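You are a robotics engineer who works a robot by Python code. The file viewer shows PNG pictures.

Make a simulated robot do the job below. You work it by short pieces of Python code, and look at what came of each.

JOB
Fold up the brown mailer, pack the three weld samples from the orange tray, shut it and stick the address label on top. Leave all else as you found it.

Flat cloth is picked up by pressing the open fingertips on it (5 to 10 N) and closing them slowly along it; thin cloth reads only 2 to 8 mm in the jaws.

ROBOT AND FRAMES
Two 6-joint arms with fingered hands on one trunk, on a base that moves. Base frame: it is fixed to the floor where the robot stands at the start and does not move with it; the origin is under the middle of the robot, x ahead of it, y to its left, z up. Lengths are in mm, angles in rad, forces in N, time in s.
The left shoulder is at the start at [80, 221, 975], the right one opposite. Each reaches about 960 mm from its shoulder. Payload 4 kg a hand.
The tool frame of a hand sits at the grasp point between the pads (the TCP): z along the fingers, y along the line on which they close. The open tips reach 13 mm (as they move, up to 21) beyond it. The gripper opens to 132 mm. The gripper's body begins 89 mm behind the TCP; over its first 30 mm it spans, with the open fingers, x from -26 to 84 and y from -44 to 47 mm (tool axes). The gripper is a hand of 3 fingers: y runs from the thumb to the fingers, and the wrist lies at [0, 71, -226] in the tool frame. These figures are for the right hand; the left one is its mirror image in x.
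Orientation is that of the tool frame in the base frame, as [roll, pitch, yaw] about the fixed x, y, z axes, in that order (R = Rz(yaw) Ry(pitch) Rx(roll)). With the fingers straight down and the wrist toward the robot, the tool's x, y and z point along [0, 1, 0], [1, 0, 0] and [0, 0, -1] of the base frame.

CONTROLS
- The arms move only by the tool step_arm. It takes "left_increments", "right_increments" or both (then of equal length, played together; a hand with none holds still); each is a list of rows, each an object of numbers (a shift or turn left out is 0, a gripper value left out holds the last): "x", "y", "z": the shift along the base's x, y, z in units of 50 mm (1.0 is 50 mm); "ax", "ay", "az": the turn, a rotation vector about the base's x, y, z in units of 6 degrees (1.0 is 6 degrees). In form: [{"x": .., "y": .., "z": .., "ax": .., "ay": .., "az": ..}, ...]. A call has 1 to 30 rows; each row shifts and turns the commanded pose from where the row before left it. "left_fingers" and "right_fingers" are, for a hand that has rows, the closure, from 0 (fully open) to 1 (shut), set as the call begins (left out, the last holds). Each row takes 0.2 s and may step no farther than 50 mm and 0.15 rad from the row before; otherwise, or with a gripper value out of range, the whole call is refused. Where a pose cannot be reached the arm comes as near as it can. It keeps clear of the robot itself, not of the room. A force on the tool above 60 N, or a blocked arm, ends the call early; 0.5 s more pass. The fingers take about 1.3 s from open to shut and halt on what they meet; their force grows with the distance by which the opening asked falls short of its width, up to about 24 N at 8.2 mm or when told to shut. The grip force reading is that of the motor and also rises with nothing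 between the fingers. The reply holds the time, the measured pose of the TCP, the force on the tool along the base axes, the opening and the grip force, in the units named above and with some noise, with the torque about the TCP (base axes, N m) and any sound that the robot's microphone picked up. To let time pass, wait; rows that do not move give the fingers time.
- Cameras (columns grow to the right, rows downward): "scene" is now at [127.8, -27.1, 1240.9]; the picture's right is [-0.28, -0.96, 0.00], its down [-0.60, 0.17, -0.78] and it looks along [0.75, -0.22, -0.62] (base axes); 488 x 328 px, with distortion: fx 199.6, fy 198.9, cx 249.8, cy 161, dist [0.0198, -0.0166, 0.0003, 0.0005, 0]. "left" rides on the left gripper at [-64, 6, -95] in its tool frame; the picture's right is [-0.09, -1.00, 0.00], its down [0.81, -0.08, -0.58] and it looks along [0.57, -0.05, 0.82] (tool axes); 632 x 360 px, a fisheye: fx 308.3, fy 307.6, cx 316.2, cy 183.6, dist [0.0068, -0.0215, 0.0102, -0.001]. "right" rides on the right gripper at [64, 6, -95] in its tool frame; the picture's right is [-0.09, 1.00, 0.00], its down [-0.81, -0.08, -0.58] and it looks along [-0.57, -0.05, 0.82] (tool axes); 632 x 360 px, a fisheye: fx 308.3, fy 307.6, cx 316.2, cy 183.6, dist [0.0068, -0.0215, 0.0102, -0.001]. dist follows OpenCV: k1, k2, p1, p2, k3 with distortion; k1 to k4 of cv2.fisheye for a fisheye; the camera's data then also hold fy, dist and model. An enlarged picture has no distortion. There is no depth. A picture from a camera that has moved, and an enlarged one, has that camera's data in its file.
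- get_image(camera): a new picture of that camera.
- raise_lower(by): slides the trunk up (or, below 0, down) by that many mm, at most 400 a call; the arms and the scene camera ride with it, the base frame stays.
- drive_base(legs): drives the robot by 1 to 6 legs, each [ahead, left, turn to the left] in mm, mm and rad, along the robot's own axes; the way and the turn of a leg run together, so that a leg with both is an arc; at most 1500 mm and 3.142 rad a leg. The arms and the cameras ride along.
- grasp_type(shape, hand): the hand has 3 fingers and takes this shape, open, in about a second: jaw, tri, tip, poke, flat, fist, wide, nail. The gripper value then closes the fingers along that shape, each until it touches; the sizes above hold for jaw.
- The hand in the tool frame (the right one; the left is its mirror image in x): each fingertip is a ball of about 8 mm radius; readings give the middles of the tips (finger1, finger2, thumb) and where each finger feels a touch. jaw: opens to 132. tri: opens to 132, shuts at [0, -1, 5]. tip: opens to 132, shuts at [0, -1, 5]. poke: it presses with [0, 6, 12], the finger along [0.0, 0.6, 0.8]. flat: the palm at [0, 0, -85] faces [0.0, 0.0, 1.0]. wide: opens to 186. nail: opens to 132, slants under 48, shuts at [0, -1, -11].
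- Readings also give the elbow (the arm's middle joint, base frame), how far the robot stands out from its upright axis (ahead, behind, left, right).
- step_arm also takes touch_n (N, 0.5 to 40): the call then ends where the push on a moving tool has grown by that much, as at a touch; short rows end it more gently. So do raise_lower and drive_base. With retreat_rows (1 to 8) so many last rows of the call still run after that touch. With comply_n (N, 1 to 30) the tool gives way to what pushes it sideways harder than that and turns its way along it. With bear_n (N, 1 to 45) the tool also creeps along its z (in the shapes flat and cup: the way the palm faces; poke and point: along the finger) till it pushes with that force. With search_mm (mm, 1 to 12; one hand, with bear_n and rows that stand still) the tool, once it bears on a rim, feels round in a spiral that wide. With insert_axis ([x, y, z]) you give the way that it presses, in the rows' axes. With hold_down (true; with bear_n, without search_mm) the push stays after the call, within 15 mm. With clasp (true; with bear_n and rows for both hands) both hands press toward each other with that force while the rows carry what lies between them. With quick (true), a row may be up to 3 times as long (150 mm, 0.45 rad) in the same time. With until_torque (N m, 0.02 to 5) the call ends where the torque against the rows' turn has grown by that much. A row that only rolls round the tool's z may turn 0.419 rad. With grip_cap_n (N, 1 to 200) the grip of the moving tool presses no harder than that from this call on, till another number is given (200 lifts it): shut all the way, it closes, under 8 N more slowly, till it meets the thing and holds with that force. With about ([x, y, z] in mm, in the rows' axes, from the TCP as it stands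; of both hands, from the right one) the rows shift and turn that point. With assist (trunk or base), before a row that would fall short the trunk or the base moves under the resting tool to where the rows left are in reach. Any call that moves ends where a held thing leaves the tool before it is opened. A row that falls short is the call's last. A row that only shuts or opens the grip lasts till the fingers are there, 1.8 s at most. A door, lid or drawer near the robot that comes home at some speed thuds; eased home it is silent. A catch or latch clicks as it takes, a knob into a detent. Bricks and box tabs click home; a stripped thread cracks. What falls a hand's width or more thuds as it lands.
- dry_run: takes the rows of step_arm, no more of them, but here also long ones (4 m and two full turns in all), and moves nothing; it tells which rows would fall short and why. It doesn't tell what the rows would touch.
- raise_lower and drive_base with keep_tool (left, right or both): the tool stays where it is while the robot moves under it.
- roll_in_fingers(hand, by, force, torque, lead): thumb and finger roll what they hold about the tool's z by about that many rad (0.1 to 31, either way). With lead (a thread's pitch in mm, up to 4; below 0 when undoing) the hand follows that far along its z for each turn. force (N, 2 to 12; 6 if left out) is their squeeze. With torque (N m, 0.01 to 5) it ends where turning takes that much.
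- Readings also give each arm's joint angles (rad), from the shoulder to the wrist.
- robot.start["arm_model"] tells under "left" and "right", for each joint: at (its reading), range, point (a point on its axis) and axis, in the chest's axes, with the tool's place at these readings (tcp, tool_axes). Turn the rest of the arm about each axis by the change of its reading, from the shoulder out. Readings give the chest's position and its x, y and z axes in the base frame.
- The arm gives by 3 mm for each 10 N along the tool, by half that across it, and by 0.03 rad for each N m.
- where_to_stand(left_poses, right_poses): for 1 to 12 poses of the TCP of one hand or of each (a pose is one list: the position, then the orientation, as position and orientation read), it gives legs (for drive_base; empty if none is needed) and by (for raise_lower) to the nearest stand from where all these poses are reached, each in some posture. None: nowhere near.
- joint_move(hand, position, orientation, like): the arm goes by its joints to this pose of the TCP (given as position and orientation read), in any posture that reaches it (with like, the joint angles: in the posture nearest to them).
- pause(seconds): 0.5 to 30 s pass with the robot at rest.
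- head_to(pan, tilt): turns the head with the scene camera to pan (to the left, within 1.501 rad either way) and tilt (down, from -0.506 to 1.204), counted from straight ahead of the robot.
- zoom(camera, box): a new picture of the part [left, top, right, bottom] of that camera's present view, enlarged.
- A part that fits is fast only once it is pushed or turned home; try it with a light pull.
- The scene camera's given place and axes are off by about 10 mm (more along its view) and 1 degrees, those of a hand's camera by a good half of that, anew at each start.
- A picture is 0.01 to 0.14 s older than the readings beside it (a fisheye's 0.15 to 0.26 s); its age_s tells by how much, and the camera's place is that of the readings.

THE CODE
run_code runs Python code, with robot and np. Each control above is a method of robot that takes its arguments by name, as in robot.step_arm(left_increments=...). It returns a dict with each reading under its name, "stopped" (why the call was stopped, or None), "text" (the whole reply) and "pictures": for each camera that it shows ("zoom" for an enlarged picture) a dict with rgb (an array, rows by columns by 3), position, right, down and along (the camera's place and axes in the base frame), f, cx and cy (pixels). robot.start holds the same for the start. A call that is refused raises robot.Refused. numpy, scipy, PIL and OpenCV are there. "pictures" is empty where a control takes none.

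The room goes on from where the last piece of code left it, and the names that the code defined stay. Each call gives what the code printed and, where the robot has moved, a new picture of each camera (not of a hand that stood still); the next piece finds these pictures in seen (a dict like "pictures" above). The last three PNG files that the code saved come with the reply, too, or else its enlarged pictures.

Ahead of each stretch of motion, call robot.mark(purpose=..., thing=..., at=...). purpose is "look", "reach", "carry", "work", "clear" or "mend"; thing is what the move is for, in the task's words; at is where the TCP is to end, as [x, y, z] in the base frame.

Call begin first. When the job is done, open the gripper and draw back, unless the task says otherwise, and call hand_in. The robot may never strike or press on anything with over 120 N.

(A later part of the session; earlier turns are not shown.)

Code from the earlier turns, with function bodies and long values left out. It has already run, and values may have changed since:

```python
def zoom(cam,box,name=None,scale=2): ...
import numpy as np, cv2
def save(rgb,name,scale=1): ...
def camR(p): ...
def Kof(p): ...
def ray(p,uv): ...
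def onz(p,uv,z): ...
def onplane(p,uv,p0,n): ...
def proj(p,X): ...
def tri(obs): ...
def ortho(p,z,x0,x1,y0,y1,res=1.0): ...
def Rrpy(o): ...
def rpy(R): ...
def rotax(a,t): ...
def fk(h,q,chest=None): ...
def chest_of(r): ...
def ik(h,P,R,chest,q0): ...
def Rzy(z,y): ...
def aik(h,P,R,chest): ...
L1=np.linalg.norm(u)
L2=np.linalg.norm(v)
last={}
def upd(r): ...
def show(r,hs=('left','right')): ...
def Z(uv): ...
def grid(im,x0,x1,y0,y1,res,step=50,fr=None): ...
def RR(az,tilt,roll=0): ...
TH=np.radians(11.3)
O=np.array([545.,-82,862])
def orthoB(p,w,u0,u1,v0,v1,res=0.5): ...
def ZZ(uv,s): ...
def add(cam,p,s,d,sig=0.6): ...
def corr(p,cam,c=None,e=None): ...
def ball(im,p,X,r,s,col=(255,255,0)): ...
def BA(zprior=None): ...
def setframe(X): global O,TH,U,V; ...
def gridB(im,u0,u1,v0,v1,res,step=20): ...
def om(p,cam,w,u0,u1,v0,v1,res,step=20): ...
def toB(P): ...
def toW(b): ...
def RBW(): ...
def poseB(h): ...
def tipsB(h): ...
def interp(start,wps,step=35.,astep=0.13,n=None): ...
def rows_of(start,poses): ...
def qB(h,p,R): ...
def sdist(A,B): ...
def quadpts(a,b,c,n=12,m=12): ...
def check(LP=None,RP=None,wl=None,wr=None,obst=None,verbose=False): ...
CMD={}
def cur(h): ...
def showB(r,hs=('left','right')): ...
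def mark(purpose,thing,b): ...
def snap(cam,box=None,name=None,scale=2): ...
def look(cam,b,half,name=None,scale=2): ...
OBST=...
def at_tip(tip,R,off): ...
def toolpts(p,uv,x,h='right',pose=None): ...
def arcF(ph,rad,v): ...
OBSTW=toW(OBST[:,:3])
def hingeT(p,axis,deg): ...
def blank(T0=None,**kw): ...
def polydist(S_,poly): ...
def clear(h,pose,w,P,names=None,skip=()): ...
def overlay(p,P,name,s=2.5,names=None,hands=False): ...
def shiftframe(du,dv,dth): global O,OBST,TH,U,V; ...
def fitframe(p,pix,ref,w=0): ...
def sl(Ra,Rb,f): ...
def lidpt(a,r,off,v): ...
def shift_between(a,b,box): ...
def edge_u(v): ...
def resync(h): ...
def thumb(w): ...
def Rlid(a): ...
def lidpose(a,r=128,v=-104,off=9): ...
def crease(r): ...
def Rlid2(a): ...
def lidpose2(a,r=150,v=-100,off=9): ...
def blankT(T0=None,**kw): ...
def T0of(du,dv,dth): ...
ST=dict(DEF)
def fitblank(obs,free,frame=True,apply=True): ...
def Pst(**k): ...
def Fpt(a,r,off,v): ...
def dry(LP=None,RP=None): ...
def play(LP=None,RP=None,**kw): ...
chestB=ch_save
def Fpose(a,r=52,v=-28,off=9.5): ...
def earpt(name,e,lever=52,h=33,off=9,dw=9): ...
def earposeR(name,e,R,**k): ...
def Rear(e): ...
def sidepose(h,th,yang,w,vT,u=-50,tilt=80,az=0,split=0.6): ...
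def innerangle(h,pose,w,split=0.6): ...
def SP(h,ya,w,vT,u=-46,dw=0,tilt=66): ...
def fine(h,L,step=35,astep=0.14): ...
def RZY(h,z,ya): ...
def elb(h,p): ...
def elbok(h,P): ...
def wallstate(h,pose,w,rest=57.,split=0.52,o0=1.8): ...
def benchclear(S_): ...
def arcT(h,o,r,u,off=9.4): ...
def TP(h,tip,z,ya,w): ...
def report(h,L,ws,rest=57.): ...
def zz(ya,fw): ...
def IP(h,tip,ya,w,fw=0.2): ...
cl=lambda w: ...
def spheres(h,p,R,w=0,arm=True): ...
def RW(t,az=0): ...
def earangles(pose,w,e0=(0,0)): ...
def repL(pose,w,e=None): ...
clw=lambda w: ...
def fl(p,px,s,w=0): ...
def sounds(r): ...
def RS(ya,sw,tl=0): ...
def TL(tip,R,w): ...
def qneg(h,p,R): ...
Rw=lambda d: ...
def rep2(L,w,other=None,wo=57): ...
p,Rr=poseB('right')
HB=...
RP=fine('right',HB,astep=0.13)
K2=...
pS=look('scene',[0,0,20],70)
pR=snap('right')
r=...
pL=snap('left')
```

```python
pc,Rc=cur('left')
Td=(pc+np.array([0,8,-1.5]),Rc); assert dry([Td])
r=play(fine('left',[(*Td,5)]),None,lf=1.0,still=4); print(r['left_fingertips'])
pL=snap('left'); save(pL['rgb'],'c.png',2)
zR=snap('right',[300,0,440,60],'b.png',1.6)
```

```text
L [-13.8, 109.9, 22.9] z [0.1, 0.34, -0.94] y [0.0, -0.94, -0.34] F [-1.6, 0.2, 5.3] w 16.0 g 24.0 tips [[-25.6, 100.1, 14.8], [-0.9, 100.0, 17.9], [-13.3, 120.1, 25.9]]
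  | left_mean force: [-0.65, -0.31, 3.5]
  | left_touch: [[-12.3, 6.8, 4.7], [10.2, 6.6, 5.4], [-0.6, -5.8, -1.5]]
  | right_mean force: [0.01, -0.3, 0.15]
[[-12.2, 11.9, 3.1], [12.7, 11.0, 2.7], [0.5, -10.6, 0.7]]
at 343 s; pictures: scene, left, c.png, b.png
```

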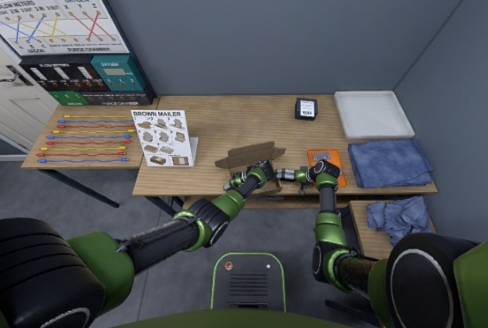

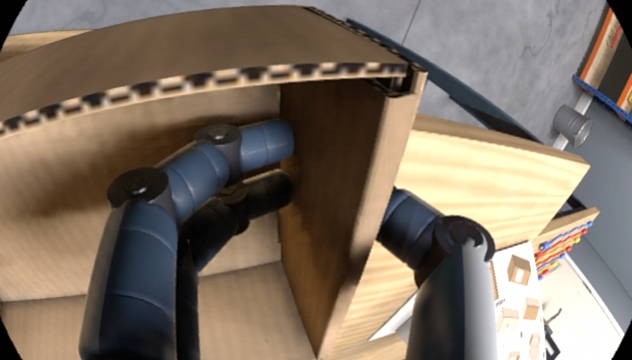

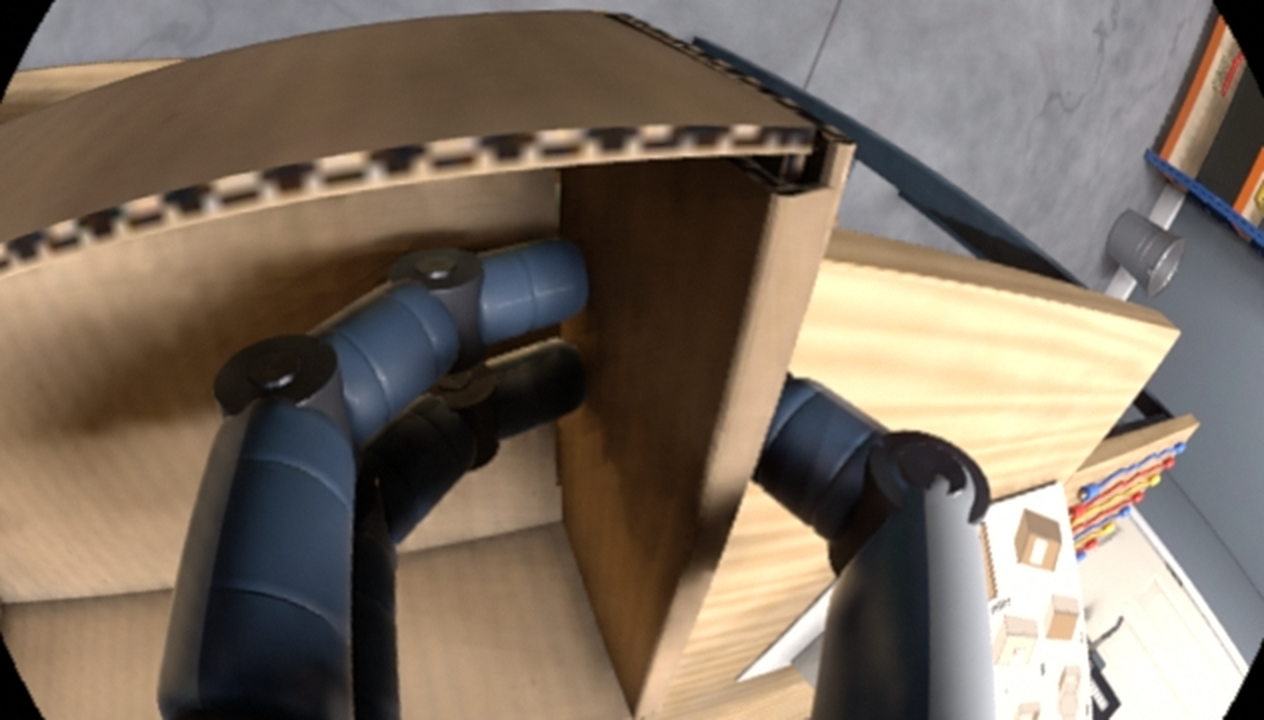

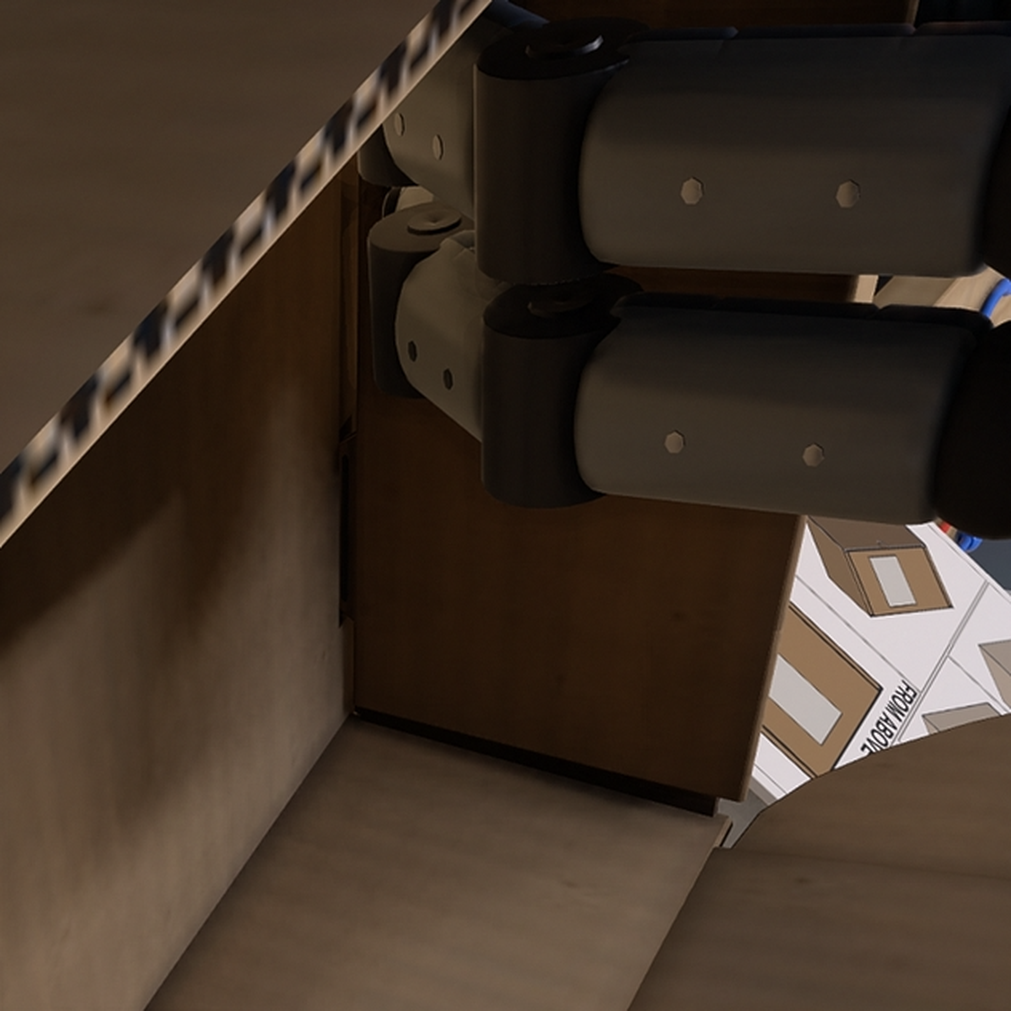

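```python
r=robot.step_arm(left_increments=[{}]*8,bear_n=36,insert_axis=[0,0,-1]); showB(r,('left',)); print(sounds(r)); print(r['left_fingertips']); CMD.pop('left',None)
pL=snap('left'); save(pL['rgb'],'c.png',2)
zR=snap('right',[320,0,400,70],'b.png',1.6)
```

```text
L [-13.1, 105.5, 11.6] z [0.11, 0.34, -0.94] y [0.01, -0.94, -0.34] F [-2.5, -1.2, 30.6] w 17.3 g 24.7 tips [[-25.5, 99.7, 9.2], [-0.5, 100.6, 11.3], [-12.6, 121.0, 13.9]]
  | left_mean force: [-2.08, -2.28, 23.34]
  | left_touch: [[-14.3, 1.1, 6.0], [7.8, 1.2, 6.0], [0.2, -11.2, 0.6]]
  | right_mean force: [0.2, 0.04, 0.03]
  | heard: click, click
['heard: click, click']
[[-12.5, 6.2, -1.0], [12.6, 4.8, 0.0], [0.2, -15.4, 3.2]]
at 345 s; pictures: scene, left, c.png, b.png
```

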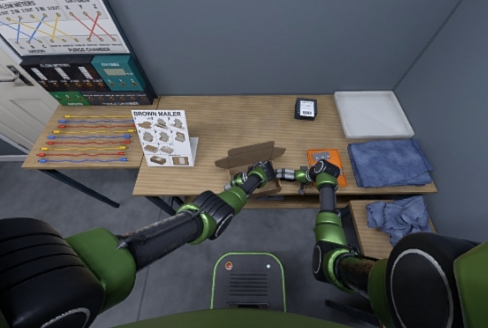

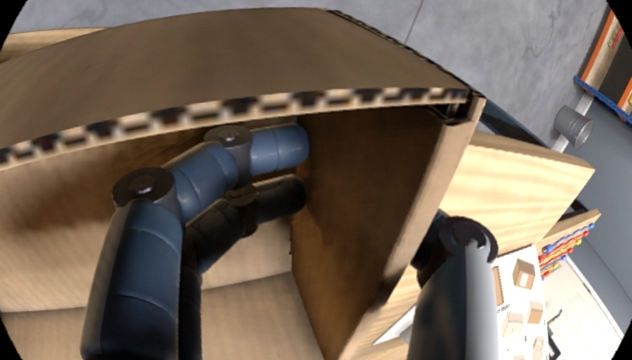

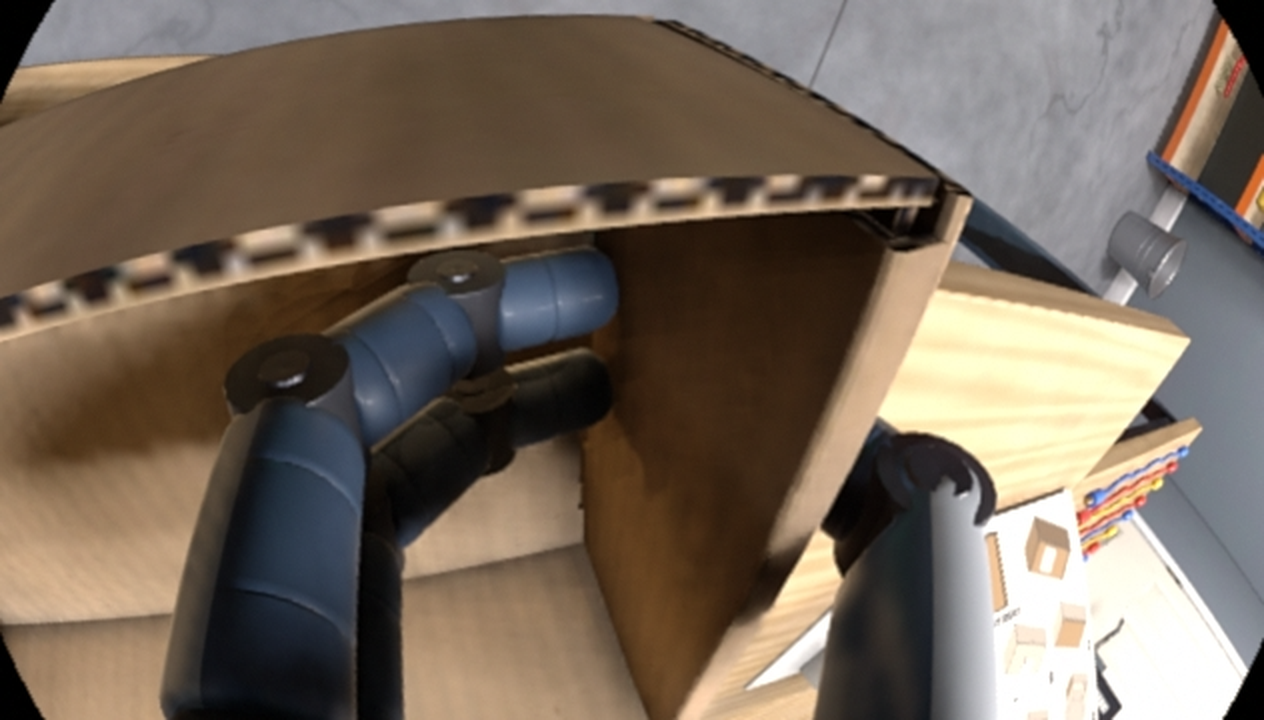

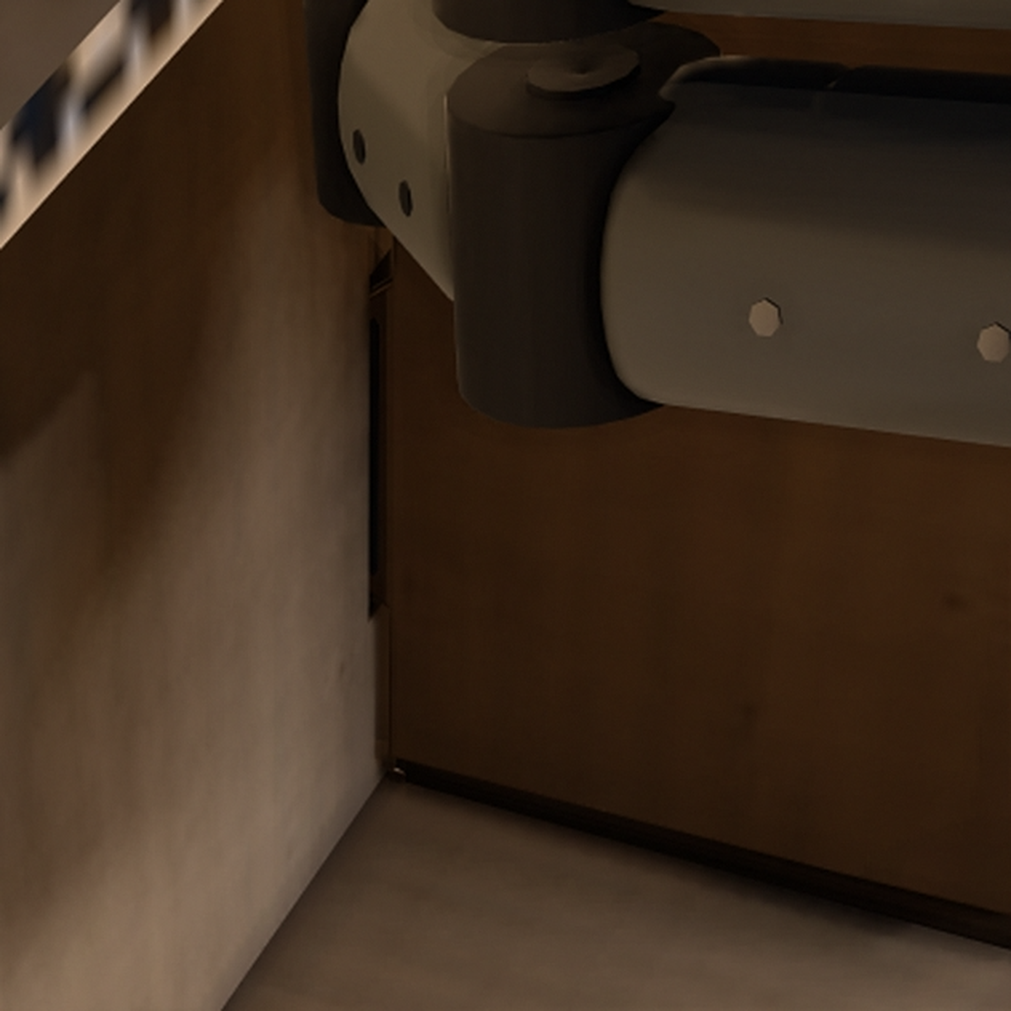

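```python
ST.update(oL=90,bL=75,iL=105)
O0=np.array([546.1,-85,853.2]); A0=rotax([0,0,1],np.radians(12.0))
def to0(X): return (np.array(X,float)-O0)@A0
def from0(x): return O0+np.array(x,float)@A0.T
print('box',to0(O).round(1),np.degrees(TH)-12,'robot',to0([*last['robot x, y, heading'][:2],0]).round(0), 'L',to0(last['left_position']).round(0),'R',to0(last['right_position']).round(0))
pS=snap('scene'); 
im=cv2.resize(np.asarray(pS['rgb']).astype(np.uint8),None,fx=2.5,fy=2.5,interpolation=cv2.INTER_CUBIC); save(im,'a.png')
zT=look('scene',toB(from0([-70,-400,0])),42,'b.png',2.5)
print(last['left_joint angles'],last['right_joint angles'],L1,L2)
```

```text
box [-159.1  -16.9   -0. ] 11.963968411800046 robot [-655.   17. -853.] L [-194.   84.   12.] R [-154. -132.   80.]
[-0.632, 0.475, 0.0, 0.595, -0.705, -1.866, -0.6] [0.208, 0.044, 0.0, 1.356, 0.424, -1.286, -1.789] 376.9530209455815 344.1058122147895
at 345 s; pictures: a.png, b.png
```

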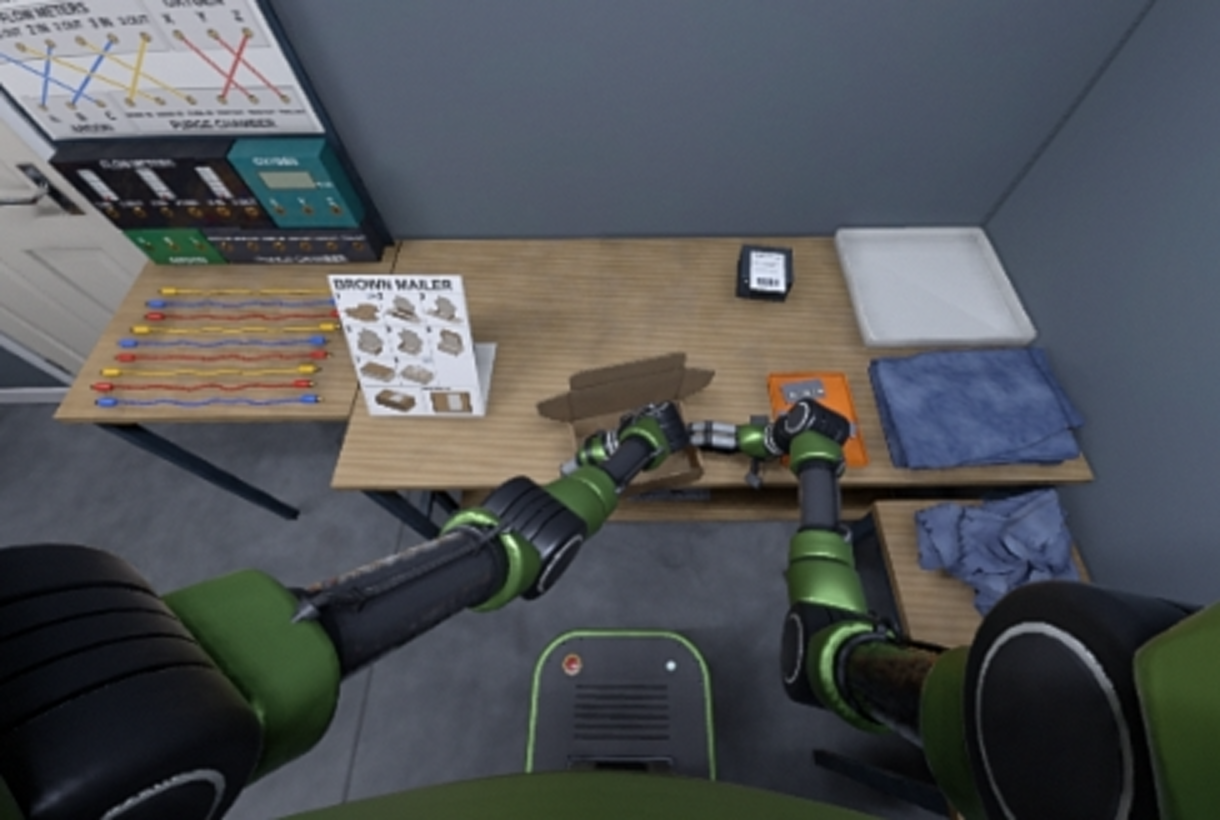

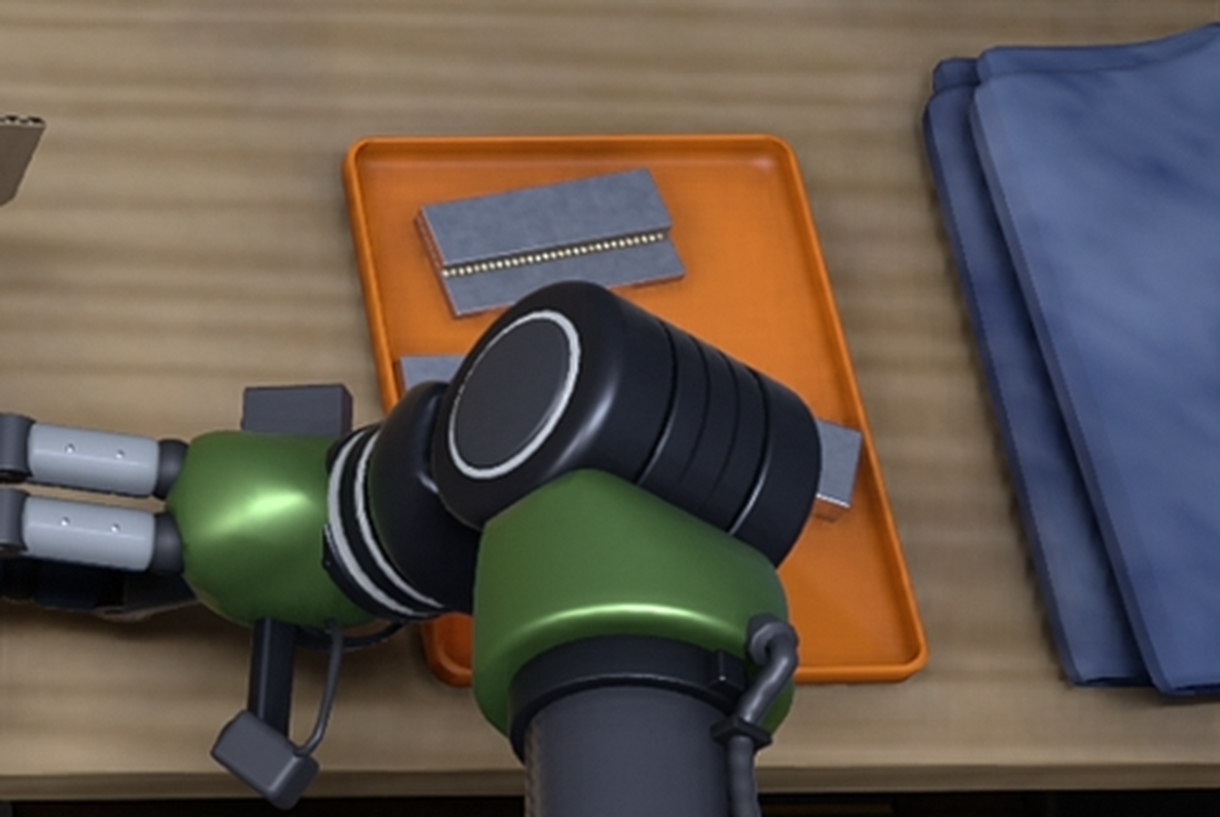

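```python
for z in (600,700,780): print(z,to0(onz(pS,Z([(875,503),(905,640)]),z)).round(0).tolist())
for z in (250,330): print('base',z,to0(onz(pS,Z([(530,680),(712,680),(620,630)]),z)).round(0).tolist())
def lidfr(al,hu=77.,hw=68.):
    a=np.radians(al); return np.array([hu,0,hw]),np.array([-np.cos(a),0,np.sin(a)]),np.array([-np.sin(a),0,-np.cos(a)])
def lidpt(al,s,v,n):
    H,es,en=lidfr(al); return H+s*es+n*en+np.array([0,v,0])
def sideR(h,al,tilt,az,ysign):
    """hand points at the box's middle plane from its own side, dipping by tilt along the lid; ysign +1: fingers behind the lid"""
    H,es,en=lidfr(al); i=np.array([0,1. if h=='right' else -1.,0]); t,a=np.radians([tilt,az])
    d=np.cos(a)*i-np.sin(a)*en; y=(-np.cos(a)*en-np.sin(a)*i)*ysign
    return Rzy(np.cos(t)*d-np.sin(t)*es,y)
def evalp(h,p,R,ch):
    so=[t for t in aik(h,p,R,ch) if t[0][5]<0]
    if not so: return -9,None
    q,mg=so[0]; e=fk(h,q,ch)[2][3]-ch[0]; e=ch[1].T@e
    if not (abs(e[1])>=178 or e[0]>=-18): mg=min(mg,-1)
    return mg,q
BC=np.array([-112,-17,0.])
keys={}
H,es,en=lidfr(85)
keys['La']=('left',lidpt(85,133,50,0),Rzy(-es,-en))
keys['La+']=('left',lidpt(85,215,50,0),Rzy(-es,-en))
keys['Lc0']=('left',lidpt(85,95,146,-48),sideR('left',85,45,20,1)); keys['Lc1']=('left',lidpt(85,95,110,4),sideR('left',85,45,20,1)); keys['Ld']=('left',lidpt(52,95,110,4),sideR('left',70,45,20,1))
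for ys in (1,-1):
  for t in (15,35):
    for nm,al,v,n in (('b0',85,-146,-48),('b1',85,-75,8),('d',52,-75,8)): keys['R%s t%d y%d'%(nm,t,ys)]=('right',lidpt(al,95,v,n),sideR('right',al,t,0,ys))
keys['Le0']=('left',np.array([-5,30,235.]),Rzy([0,0,-1],[1,0,0])); keys['Le1']=('left',np.array([-50,30,105.]),RR(0,30)); keys['Lp']=('left',np.array([-50,30,80.]),RR(0,15))
keys['S1']=('right',np.array([-10,-385,12.])-BC,RR(10,0)); keys['S2']=('right',np.array([-90,-335,12.])-BC,RR(0,0)); keys['put']=('right',np.array([20,0,12.]),RR(0,22))
keys['lab']=('right',np.array([250,-335,60.])-BC,RR(-5,72)); keys['labput']=('right',np.array([-45,-15,90.]),RR(0,70))
def chestat(ru,rv,dz,hd=-1.): return (np.array([ru,rv,711.4+dz])-BC,rotax([0,0,1],np.radians(hd)))
print(list(keys))
for ru in (-570,-517):
  for rv in (17,-70,-150):
    for dz in (0,-100,-200):
        ch=chestat(ru,rv,dz); print(ru,rv,dz,' '.join('%3d'%max(-99,evalp(h_,p,R,ch)[0]*100) for h_,p,R in keys.values()))
```

```text
600 [[-170.0, -612.0, -253.0], [-475.0, -598.0, -253.0]]
700 [[-202.0, -560.0, -153.0], [-482.0, -547.0, -153.0]]
780 [[-228.0, -519.0, -73.0], [-487.0, -507.0, -73.0]]
base 250 [[-541.0, 261.0, -603.0], [-546.0, -229.0, -603.0], [-421.0, 18.0, -603.0]]
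base 330 [[-542.0, 248.0, -523.0], [-546.0, -217.0, -523.0], [-428.0, 18.0, -523.0]]
['La', 'La+', 'Lc0', 'Lc1', 'Ld', 'Rb0 t15 y1', 'Rb1 t15 y1', 'Rd t15 y1', 'Rb0 t35 y1', 'Rb1 t35 y1', 'Rd t35 y1', 'Rb0 t15 y-1', 'Rb1 t15 y-1', 'Rd t15 y-1', 'Rb0 t35 y-1', 'Rb1 t35 y-1', 'Rd t35 y-1', 'Le0', 'Le1', 'Lp', 'S1', 'S2', 'put', 'lab', 'labput']
-570 17 0 -35 -55  -4  -1  16 -99 -15   3 -14 -22  11  39  32  63  21  12  93 -51  18   3 -99   8  33 -99  79
-570 17 -100 -59 -76 -21 -18  -2 -38 -40 -18 -44 -42 -11   3  -1  75  -7 -10  72 -71 -10 -24  -2 -25   3  63  53
-570 17 -200 -78 -89 -33 -29 -18 -55 -48 -34 -59 -54 -31  -2   4  49   4  14  43 -83 -40 -51 -32 -53 -24  91  25
-570 -70 0 -42 -64 -14 -15   0 -99  -6  16 -11 -11  25  35  31  73   9  -2  81 -61  17  -2 -99   3  41 -99  80
-570 -70 -100 -68 -87 -33 -33 -19 -31 -25  -3 -34 -28   4  -1  -7  88  -7   5  70 -84 -12 -30 -12 -30  10  73  60
-570 -70 -200 -89 -99 -45 -44 -36 -42 -32 -18 -48 -39 -16   5  13  56  16  29  34 -94 -44 -59 -41 -58 -17  89  33
-570 -150 0 -46 -69 -19 -24 -11 -99   5  30  -2   2  39  34  33  52  -2  -6  49 -67  16  -4 -99   2  56 -99  70
-570 -150 -100 -72 -93 -41 -44 -33 -19 -10  12 -23 -14  18  -6 -13  74   6  25  74 -93 -13 -34 -16 -30  19  71  54
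-570 -150 -200 -96 -99 -55 -56 -49 -29 -17  -2 -36 -25  -2  13  25  64  29  45   9 -99 -46 -64 -46 -58  -8  88  29
-517 17 0 -40 -60  -8  -4  16 -99 -27  -2 -29 -29   9  33  30  58  19  13  80 -52  20   4  26   0  31 -99  71
-517 17 -100 -64 -80 -25 -20  -3 -50 -45 -23 -52 -47 -13   0  -1  68  -8 -12  63 -72  -9 -23 -13 -30   2  99  47
-517 17 -200 -82 -88 -36 -32 -20 -60 -51 -39 -65 -57 -34   0   4  49   5  13  33 -80 -40 -50 -40 -57 -26  81  19
-517 -70 0 -48 -69 -21 -20  -3 -15 -14  13 -21 -15  26  30  30  73   8  -3  77 -63  20   0  13  -3  38  30  64
-517 -70 -100 -73 -92 -39 -37 -24 -38 -28  -4 -40 -31   4  -4  -7  84  -6   6  61 -86  -9 -29 -21 -34   8 106  53
-517 -70 -200 -95 -95 -50 -48 -40 -45 -33 -20 -51 -41 -16   7  13  55  18  30  31 -89 -44 -59 -49 -63 -19  80  27
-517 -150 0 -51 -75 -28 -31 -17  -6   0  30 -10   0  41  29  32  49  -6   0  32 -71  20  -3   9  -4  48 -99  56
-517 -150 -100 -79 -99 -49 -51 -39 -24 -11  13 -27 -15  20  -9 -11  70   8  30  64 -98  -9 -33 -26 -35  15 104  48
-517 -150 -200 -99 -98 -61 -62 -56 -31 -17  -1 -38 -26   0  16  27  57  32  37   5 -94 -45 -65 -54 -63 -11  79  22
at 345 s; pictures: none, as the robot has not moved
```

```python
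keys={}
for h_,s_ in (('left',1),('right',-1)):
    for nm,al,v,n in (('out',85,185,-30),('b0',85,146,-48),('b1',85,80,5),('d',45,80,5)): keys[h_[0]+nm]=(h_,lidpt(al,95,s_*v,n),sideR(h_,al,15,0,-1))
keys['Le0']=('left',np.array([-25,82,215.]),sideR('left',75,15,0,-1)); keys['Le1']=('left',np.array([-45,82,110.]),sideR('left',55,18,0,-1)); keys['Lp']=('left',np.array([-65,82,78.]),sideR('left',90,20,0,-1))
keys['S1']=('right',np.array([-10,-385,12.])-BC,RR(10,10)); keys['S2']=('right',np.array([-90,-335,12.])-BC,RR(0,10)); keys['S2up']=('right',np.array([-90,-335,110.])-BC,RR(0,24)); keys['put']=('right',np.array([20,0,12.]),RR(0,22));keys['putup']=('right',np.array([-10,0,110.]),RR(0,24))
keys['lab']=('right',np.array([250,-335,60.])-BC,RR(-5,72)); keys['labput']=('right',np.array([-45,-15,90.]),RR(0,70))
print('             ',' '.join('%5s'%k for k in keys))
for ru,rv in ((-655,17),(-570,-20),(-570,-70),(-517,-20),(-517,-70),(-480,-50)):
    for dz in (0,-60):
        ch=chestat(ru,rv,dz); print('%4d %4d %3d'%(ru,rv,dz),' '.join('%5d'%max(-99,evalp(h_,p,R,ch)[0]*100) for h_,p,R in keys.values()))
ch=chestat(-517,-40,0)
for k,(h_,p,R) in keys.items():
    q=evalp(h_,p,R,ch)[1]; print(k,None if q is None else q.round(2).tolist())
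```

```text
lout   lb0   lb1    ld  rout   rb0   rb1    rd   Le0   Le1    Lp    S1    S2  S2up   put putup   lab labput
-655   17   0    54    47    41    65   -99   -99    44    49    36    79    45   -99    35    10    45    10   -99    95
-655   17 -60    24    25    14    75    33    32    18    66    15    88    20   -99     8    -6    23    -6   -99    78
-570  -20   0    37    36    31    58    37    37    31    61    37    68    46    37    13     3    36     8   -99    86
-570  -20 -60    16    14     9    68    16    14     9    71    17    74    25    10    -5   -13    17    -8   -99    71
-570  -70   0    42    40    32    46    35    35    31    67    35    54    47    30    11     2    41    11   -99    80
-570  -70 -60    19    17    12    55    13    12     7    74    17    59    28     6    -7   -14    22    -4    35    70
-517  -20   0    33    31    30    54    33    31    30    57    39    60    49    22     9     2    34     8   -99    72
-517  -20 -60    13    11    10    63    13    11     9    66    21    66   -99     2    -8   -14    15    -9    84    66
-517  -70   0    36    34    31    41    31    30    30    68    37    44    50    18     7     2    38    10    30    64
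-517  -70 -60    16    14    11    48    10     8     7    74    20    48    32     0   -10   -15    19    -5    87    63
-480  -50   0    33    31    31    40    30    29    30    63   -99    41    53    15     7     3    35    10    71    53
-480  -50 -60    14    12    12    47    11     9     9    72   -99    44   -99    -2   -10   -14    17    -6   105    53
lout [0.55, 0.12, 0.0, 1.18, 1.48, -1.35, 2.66]
lb0 [0.45, 0.11, 0.0, 1.19, 1.51, -1.25, 2.68]
lb1 [0.33, -0.09, 0.0, 1.41, 1.53, -1.14, 2.7]
ld [0.42, -0.13, 0.0, 1.15, 1.99, -1.52, 1.76]
rout [0.4, 0.08, 0.0, 1.23, 1.51, -1.24, 2.68]
rb0 [0.29, 0.08, 0.0, 1.23, 1.53, -1.13, 2.69]
rb1 [0.15, -0.1, 0.0, 1.42, 1.56, -0.99, 2.7]
rd [0.19, -0.15, 0.0, 1.17, 2.1, -1.37, 1.69]
Le0 [0.46, -0.35, 0.0, 1.75, 1.59, -1.28, 2.61]
Le1 [0.52, -0.27, 0.0, 1.28, 1.84, -1.47, 1.89]
Lp [0.49, -0.31, 0.0, 1.41, 1.44, -1.23, 2.5]
S1 [0.23, 0.33, 0.0, 0.99, -0.21, -1.8, -0.42]
S2 [0.17, 0.06, 0.0, 1.35, -0.1, -1.92, -0.2]
S2up [0.2, -0.13, 0.0, 1.83, -0.07, -1.98, -0.24]
put [-0.65, 0.12, 0.0, 1.28, 0.18, -1.65, 0.63]
putup [-0.71, 0.0, 0.0, 1.7, 0.19, -1.92, 0.74]
lab None
labput [-1.18, -0.31, 0.0, 1.66, -0.52, -1.19, 1.32]
at 345 s; pictures: none, as the robot has not moved
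```

```python
def Tb0(x): return toB(from0(x))
cB=Tb0(BC); print('target centre in B',cB.round(1))
p,Rl=poseB('left'); p=p+[0,0,1.5]
for f in (0,.25,.5,.75,1):
    Rz=Rw(-12*f); pp=cB*f+Rz@p; print(f,pp.round(0),[ (np.round(x,2) if x is not None else None) for x in evalp('left',pp,Rz@Rl,chestB())])
print('other stand')
for f in (0,.5,1):
  c0=np.array([-655+155*f,17-77*f,711.4]); ch=(Tb0(c0),Rw(-13))
  print(f,[np.round(evalp('left',cB*g+Rw(-12*g)@p,Rw(-12*g)@Rl,ch)[0],2) for g in (0,.5,1)])
```

```text
target centre in B [46.1 -9.9  0. ]
0 [-13. 105.  13.] [np.float64(0.15), array([-0.63,  0.48,  0.  ,  0.58, -0.71, -1.86, -0.6 ])]
0.25 [  4. 104.  13.] [np.float64(0.21), array([-0.62,  0.52,  0.  ,  0.5 , -0.75, -1.8 , -0.62])]
0.5 [ 21. 101.  13.] [np.float64(0.29), array([-0.6 ,  0.59,  0.  ,  0.39, -0.78, -1.72, -0.62])]
0.75 [38. 99. 13.] [np.int64(-9), None]
1 [55. 96. 13.] [np.int64(-9), None]
other stand
0 [np.float64(0.13), np.float64(0.27), np.int64(-9)]
0.5 [np.float64(-0.02), np.float64(0.08), np.float64(0.19)]
1 [np.float64(-0.08), np.float64(0.02), np.float64(0.12)]
at 345 s; pictures: none, as the robot has not moved
```

```python
def table(BCn,ru,rv,dz):
    ch=(np.array([ru,rv,711.4+dz])-BCn,rotax([0,0,1],np.radians(-1.))); o=[]
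    for k,(h_,p,R) in keys.items():
        pp=p+BC-BCn if k in('S1','S2','S2up','lab') else p
        o.append('%5d'%max(-99,evalp(h_,pp,R,ch)[0]*100))
    return ' '.join(o)
print('                    ',' '.join('%5s'%k for k in keys))
for bu,bv,ru,rv in ((-9,-47,-505,-43),(-25,-40,-505,-60),(-40,-40,-505,-60),(-60,-40,-505,-60)):
    for dz in (0,-25): print('%4d %4d %4d %4d %3d'%(bu,bv,ru,rv,dz),table(np.array([bu,bv,0.]),ru,rv,dz))
p,Rl=poseB('left'); p=p+[0,0,10]
for du,dv in ((0,0),(-15,40),(-30,50),(-50,50)):
    c=Rw(-12)@np.array([du,dv,0.]); print(du,dv,np.round(evalp('left',c+Rw(-12)@p,Rw(-12)@Rl,chestB())[0],2))
```

```text
lout   lb0   lb1    ld  rout   rb0   rb1    rd   Le0   Le1    Lp    S1    S2  S2up   put putup   lab labput
  -9  -47 -505  -43   0    43    43    34    61    45    45    35    60    36    73    44    19     8     2    40     9    47    91
  -9  -47 -505  -43 -25    32    32    24    66    34    33    25    65    27    77    35    10     0    -4    31     2    71    86
 -25  -40 -505  -60   0    42    41    33    55    40    40    33    65    36    65    45    17     7     2    40    10    49    92
 -25  -40 -505  -60 -25    32    30    23    60    29    29    23    70    28    68    36     9     0    -4    31     3    72    85
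 -40  -40 -505  -60   0    39    38    32    55    37    37    32    65    36    64    46    17     7     2    39     9    49    89
 -40  -40 -505  -60 -25    30    28    23    59    28    27    22    70    28    66    37     9     0    -4    30     2    72    84
 -60  -40 -505  -60   0    37    36    31    53    35    34    31    64    37    61    47    17     7     2    37     9    49    82
 -60  -40 -505  -60 -25    28    26    22    57    26    25    21    69    29    64    38     9     0    -4    29     2    72    81
0 0 0.22
-15 40 0.21
-30 50 0.19
-50 50 0.16
at 345 s; pictures: none, as the robot has not moved
```

```python
OB0=to0(OBSTW); card=OB0[OB0[:,1]>200]
for w0,w1 in ((0,20),(100,130),(170,200),(240,270)):
    m=card[(card[:,2]>=w0)&(card[:,2]<=w1)]; print(w0,m.min(0).round(0),m.max(0).round(0))
def sph_at(h_,p,R,w,ch):
    S_=spheres(h_,p,R,w,False); q=evalp(h_,p,R,ch)[1]
    if q is not None:
        pts=fk(h_,q,ch)[2]; S_=np.r_[S_,[[*(pts[5]+(pts[4]-pts[5])*f),44] for f in (.3,.5,.75,1)],[[*pts[3],70]]]
    return S_
for bu,bv,ru,rv in ((-9,-47,-505,-43),(-75,-60,-570,-60),(-100,-60,-550,-60),(-100,-80,-550,-70),(-105,-80,-530,-70)):
    BCn=np.array([bu,bv,0.]); ch=(np.array([ru,rv,711.4])-BCn,Rw(-1)); ob=np.c_[card-BCn,np.zeros(len(card))]
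    print(bu,bv,ru,rv,[ (k,int(sdist(sph_at(h_,p,R,60,ch),ob))) for k,(h_,p,R) in keys.items() if h_=='left'])
    print('      ',table(BCn,ru,rv,0))
    print('      ',table(BCn,ru,rv,-40))
```

```text
0 [-47. 297.  14.] [-47. 540.  14.]
100 [  8. 297. 110.] [ 16. 540. 124.]
170 [ 47. 297. 179.] [ 55. 540. 193.]
240 [ 86. 297. 248.] [ 94. 540. 262.]
-9 -47 -505 -43 [('lout', -34), ('lb0', -32), ('lb1', 25), ('ld', 41), ('Le0', 121), ('Le1', 90), ('Lp', 98)]
          43    43    34    61    45    45    35    60    36    73    44    19     8     2    40     9    47    91
          26    25    18    69    28    27    19    68    22    79    29     5    -4    -9    26    -1    81    81
-75 -60 -570 -60 [('lout', 12), ('lb0', 22), ('lb1', 82), ('ld', 99), ('Le0', 179), ('Le1', 149), ('Lp', 157)]
          43    43    34    60    44    45    35    61    36    72    44    31    11     2    40     9   -99    92
          26    26    18    68    27    27    19    69    22    77    30    14    -1    -8    26    -1   -99    82
-100 -60 -550 -60 [('lout', 31), ('lb0', 38), ('lb1', 102), ('ld', 119), ('Le0', 194), ('Le1', 168), ('Lp', 175)]
          36    35    31    59    37    36    31    60    37    68    46    25    10     2    35     8   -99    85
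          21    20    16    65    22    21    16    66    24    72    32    10    -2    -9    23    -3    40    76
-100 -80 -550 -70 [('lout', 41), ('lb0', 48), ('lb1', 110), ('ld', 127), ('Le0', 205), ('Le1', 176), ('Lp', 184)]
          35    35    31    61    37    37    31    57    37    71    46    25     9     2    35     7   -99    82
          21    20    16    68    23    21    17    64    24    76    32     9    -2    -9    22    -3    41    74
-105 -80 -530 -70 [('lout', 45), ('lb0', 53), ('lb1', 114), ('ld', 131), ('Le0', 210), ('Le1', 180), ('Lp', 188)]
          33    32    30    60    35    34    30    56    39    68    47    20     8     1    33     7   -99    79
          19    18    16    66    21    19    16    62    26    72    34     6    -3    -9    21    -4    64    72
at 345 s; pictures: none, as the robot has not moved
```

```python
BCn=np.array([-54,-97,0.]); ch=(np.array([-550,-78,711.4])-BCn,Rw(-1)); ob=np.c_[card-BCn,np.zeros(len(card))]
print([(k,int(sdist(sph_at(h_,p,R,60,ch),ob))) for k,(h_,p,R) in keys.items() if h_=='left']); print(table(BCn,-550,-78,0))
R0B=RBW().T@A0   # B0 axes in B
p,Rl=poseB('left'); CMD['left']=(p+[0.4,0.2,-10],Rl)
c=R0B@np.array([0,15,0.]); pl=p+[0,0,2]
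LW=[(p+[0,0,-1],Rl,2),(pl+[0,0,6],Rl,2),(c+Rw(-12)@(pl+[0,0,10]),Rw(-12)@Rl,7)]
LP=fine('left',LW)
resync('right'); pr,Rr=cur('right'); Rt=R0B@RR(0,38); pt=Tb0([-225,-255,120])
RP=fine('right',[(pr+R0B@np.array([-5,-40,10]),Rr,2),(pt,Rt)],step=35,astep=0.145)
print(len(LP),len(RP),[round(evalp('right',*q_,chestB())[0],2) for q_ in RP]); print(dry(LP,RP))
print([int(min(clear('right',q_,57,Pst(),['F','oR','dR','lid']).values())) for q_ in RP])
```

```text
[('lout', 18), ('lb0', 14), ('lb1', 86), ('ld', 100), ('Le0', 174), ('Le1', 146), ('Lp', 154)]
   41    42    34    64    47    47    35    57    36    77    44    24     9     2    38     8   -99    88
resync right [-5.8 -2.1  2.5]
11 13 [np.float64(0.69), np.float64(0.66), np.float64(0.65), np.float64(0.63), np.float64(0.62), np.float64(0.6), np.float64(0.57), np.float64(0.54), np.float64(0.51), np.float64(0.46), np.float64(0.41), np.float64(0.35), np.float64(0.29)]
True
[25, 43, 48, 52, 57, 62, 68, 75, 82, 89, 97, 105, 114]
at 345 s; pictures: scene
```

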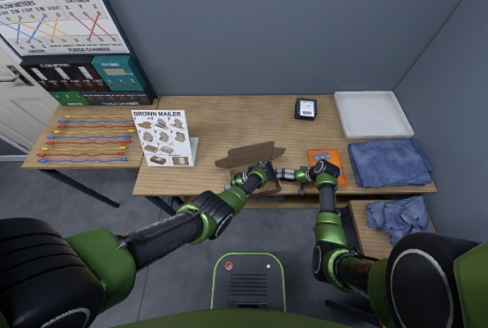

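```python
mark('carry','the folded mailer, square on the bench',Tb0(to0(toW(LP[-1][0]))+np.array([105,-95,-9])))
r=play(LP,RP)
pS=look('scene',[0,-60,20],100,'a.png',2.5)
pL=snap('left'); save(pL['rgb'],'c.png',2)
zT=look('scene',Tb0([-70,-400,0]),30,'b.png',2.5); zT0=zT
```

```text
L [10.8, 126.2, 23.4] z [0.16, 0.31, -0.94] y [-0.19, -0.92, -0.34] F [0.4, -0.8, 0.4] w 13.5 g 24.3 tips [[-2.1, 122.0, 17.5], [21.6, 118.7, 21.0], [14.3, 140.0, 24.8]]
R [-112.6, -218.7, 119.9] z [0.58, -0.12, -0.8] y [0.79, -0.17, 0.6] F [-0.5, 1.1, -0.3] w 57.4 g 0.0 tips [[-77.7, -214.3, 138.1], [-82.7, -237.1, 138.0], [-140.7, -212.1, 93.8]]
  | left_touch: [[-13.2, 4.0, 5.4], [10.5, 0.9, 4.6], [1.4, -7.9, 1.1]]
at 349 s; pictures: scene, right, left, a.png, c.png, b.png
```

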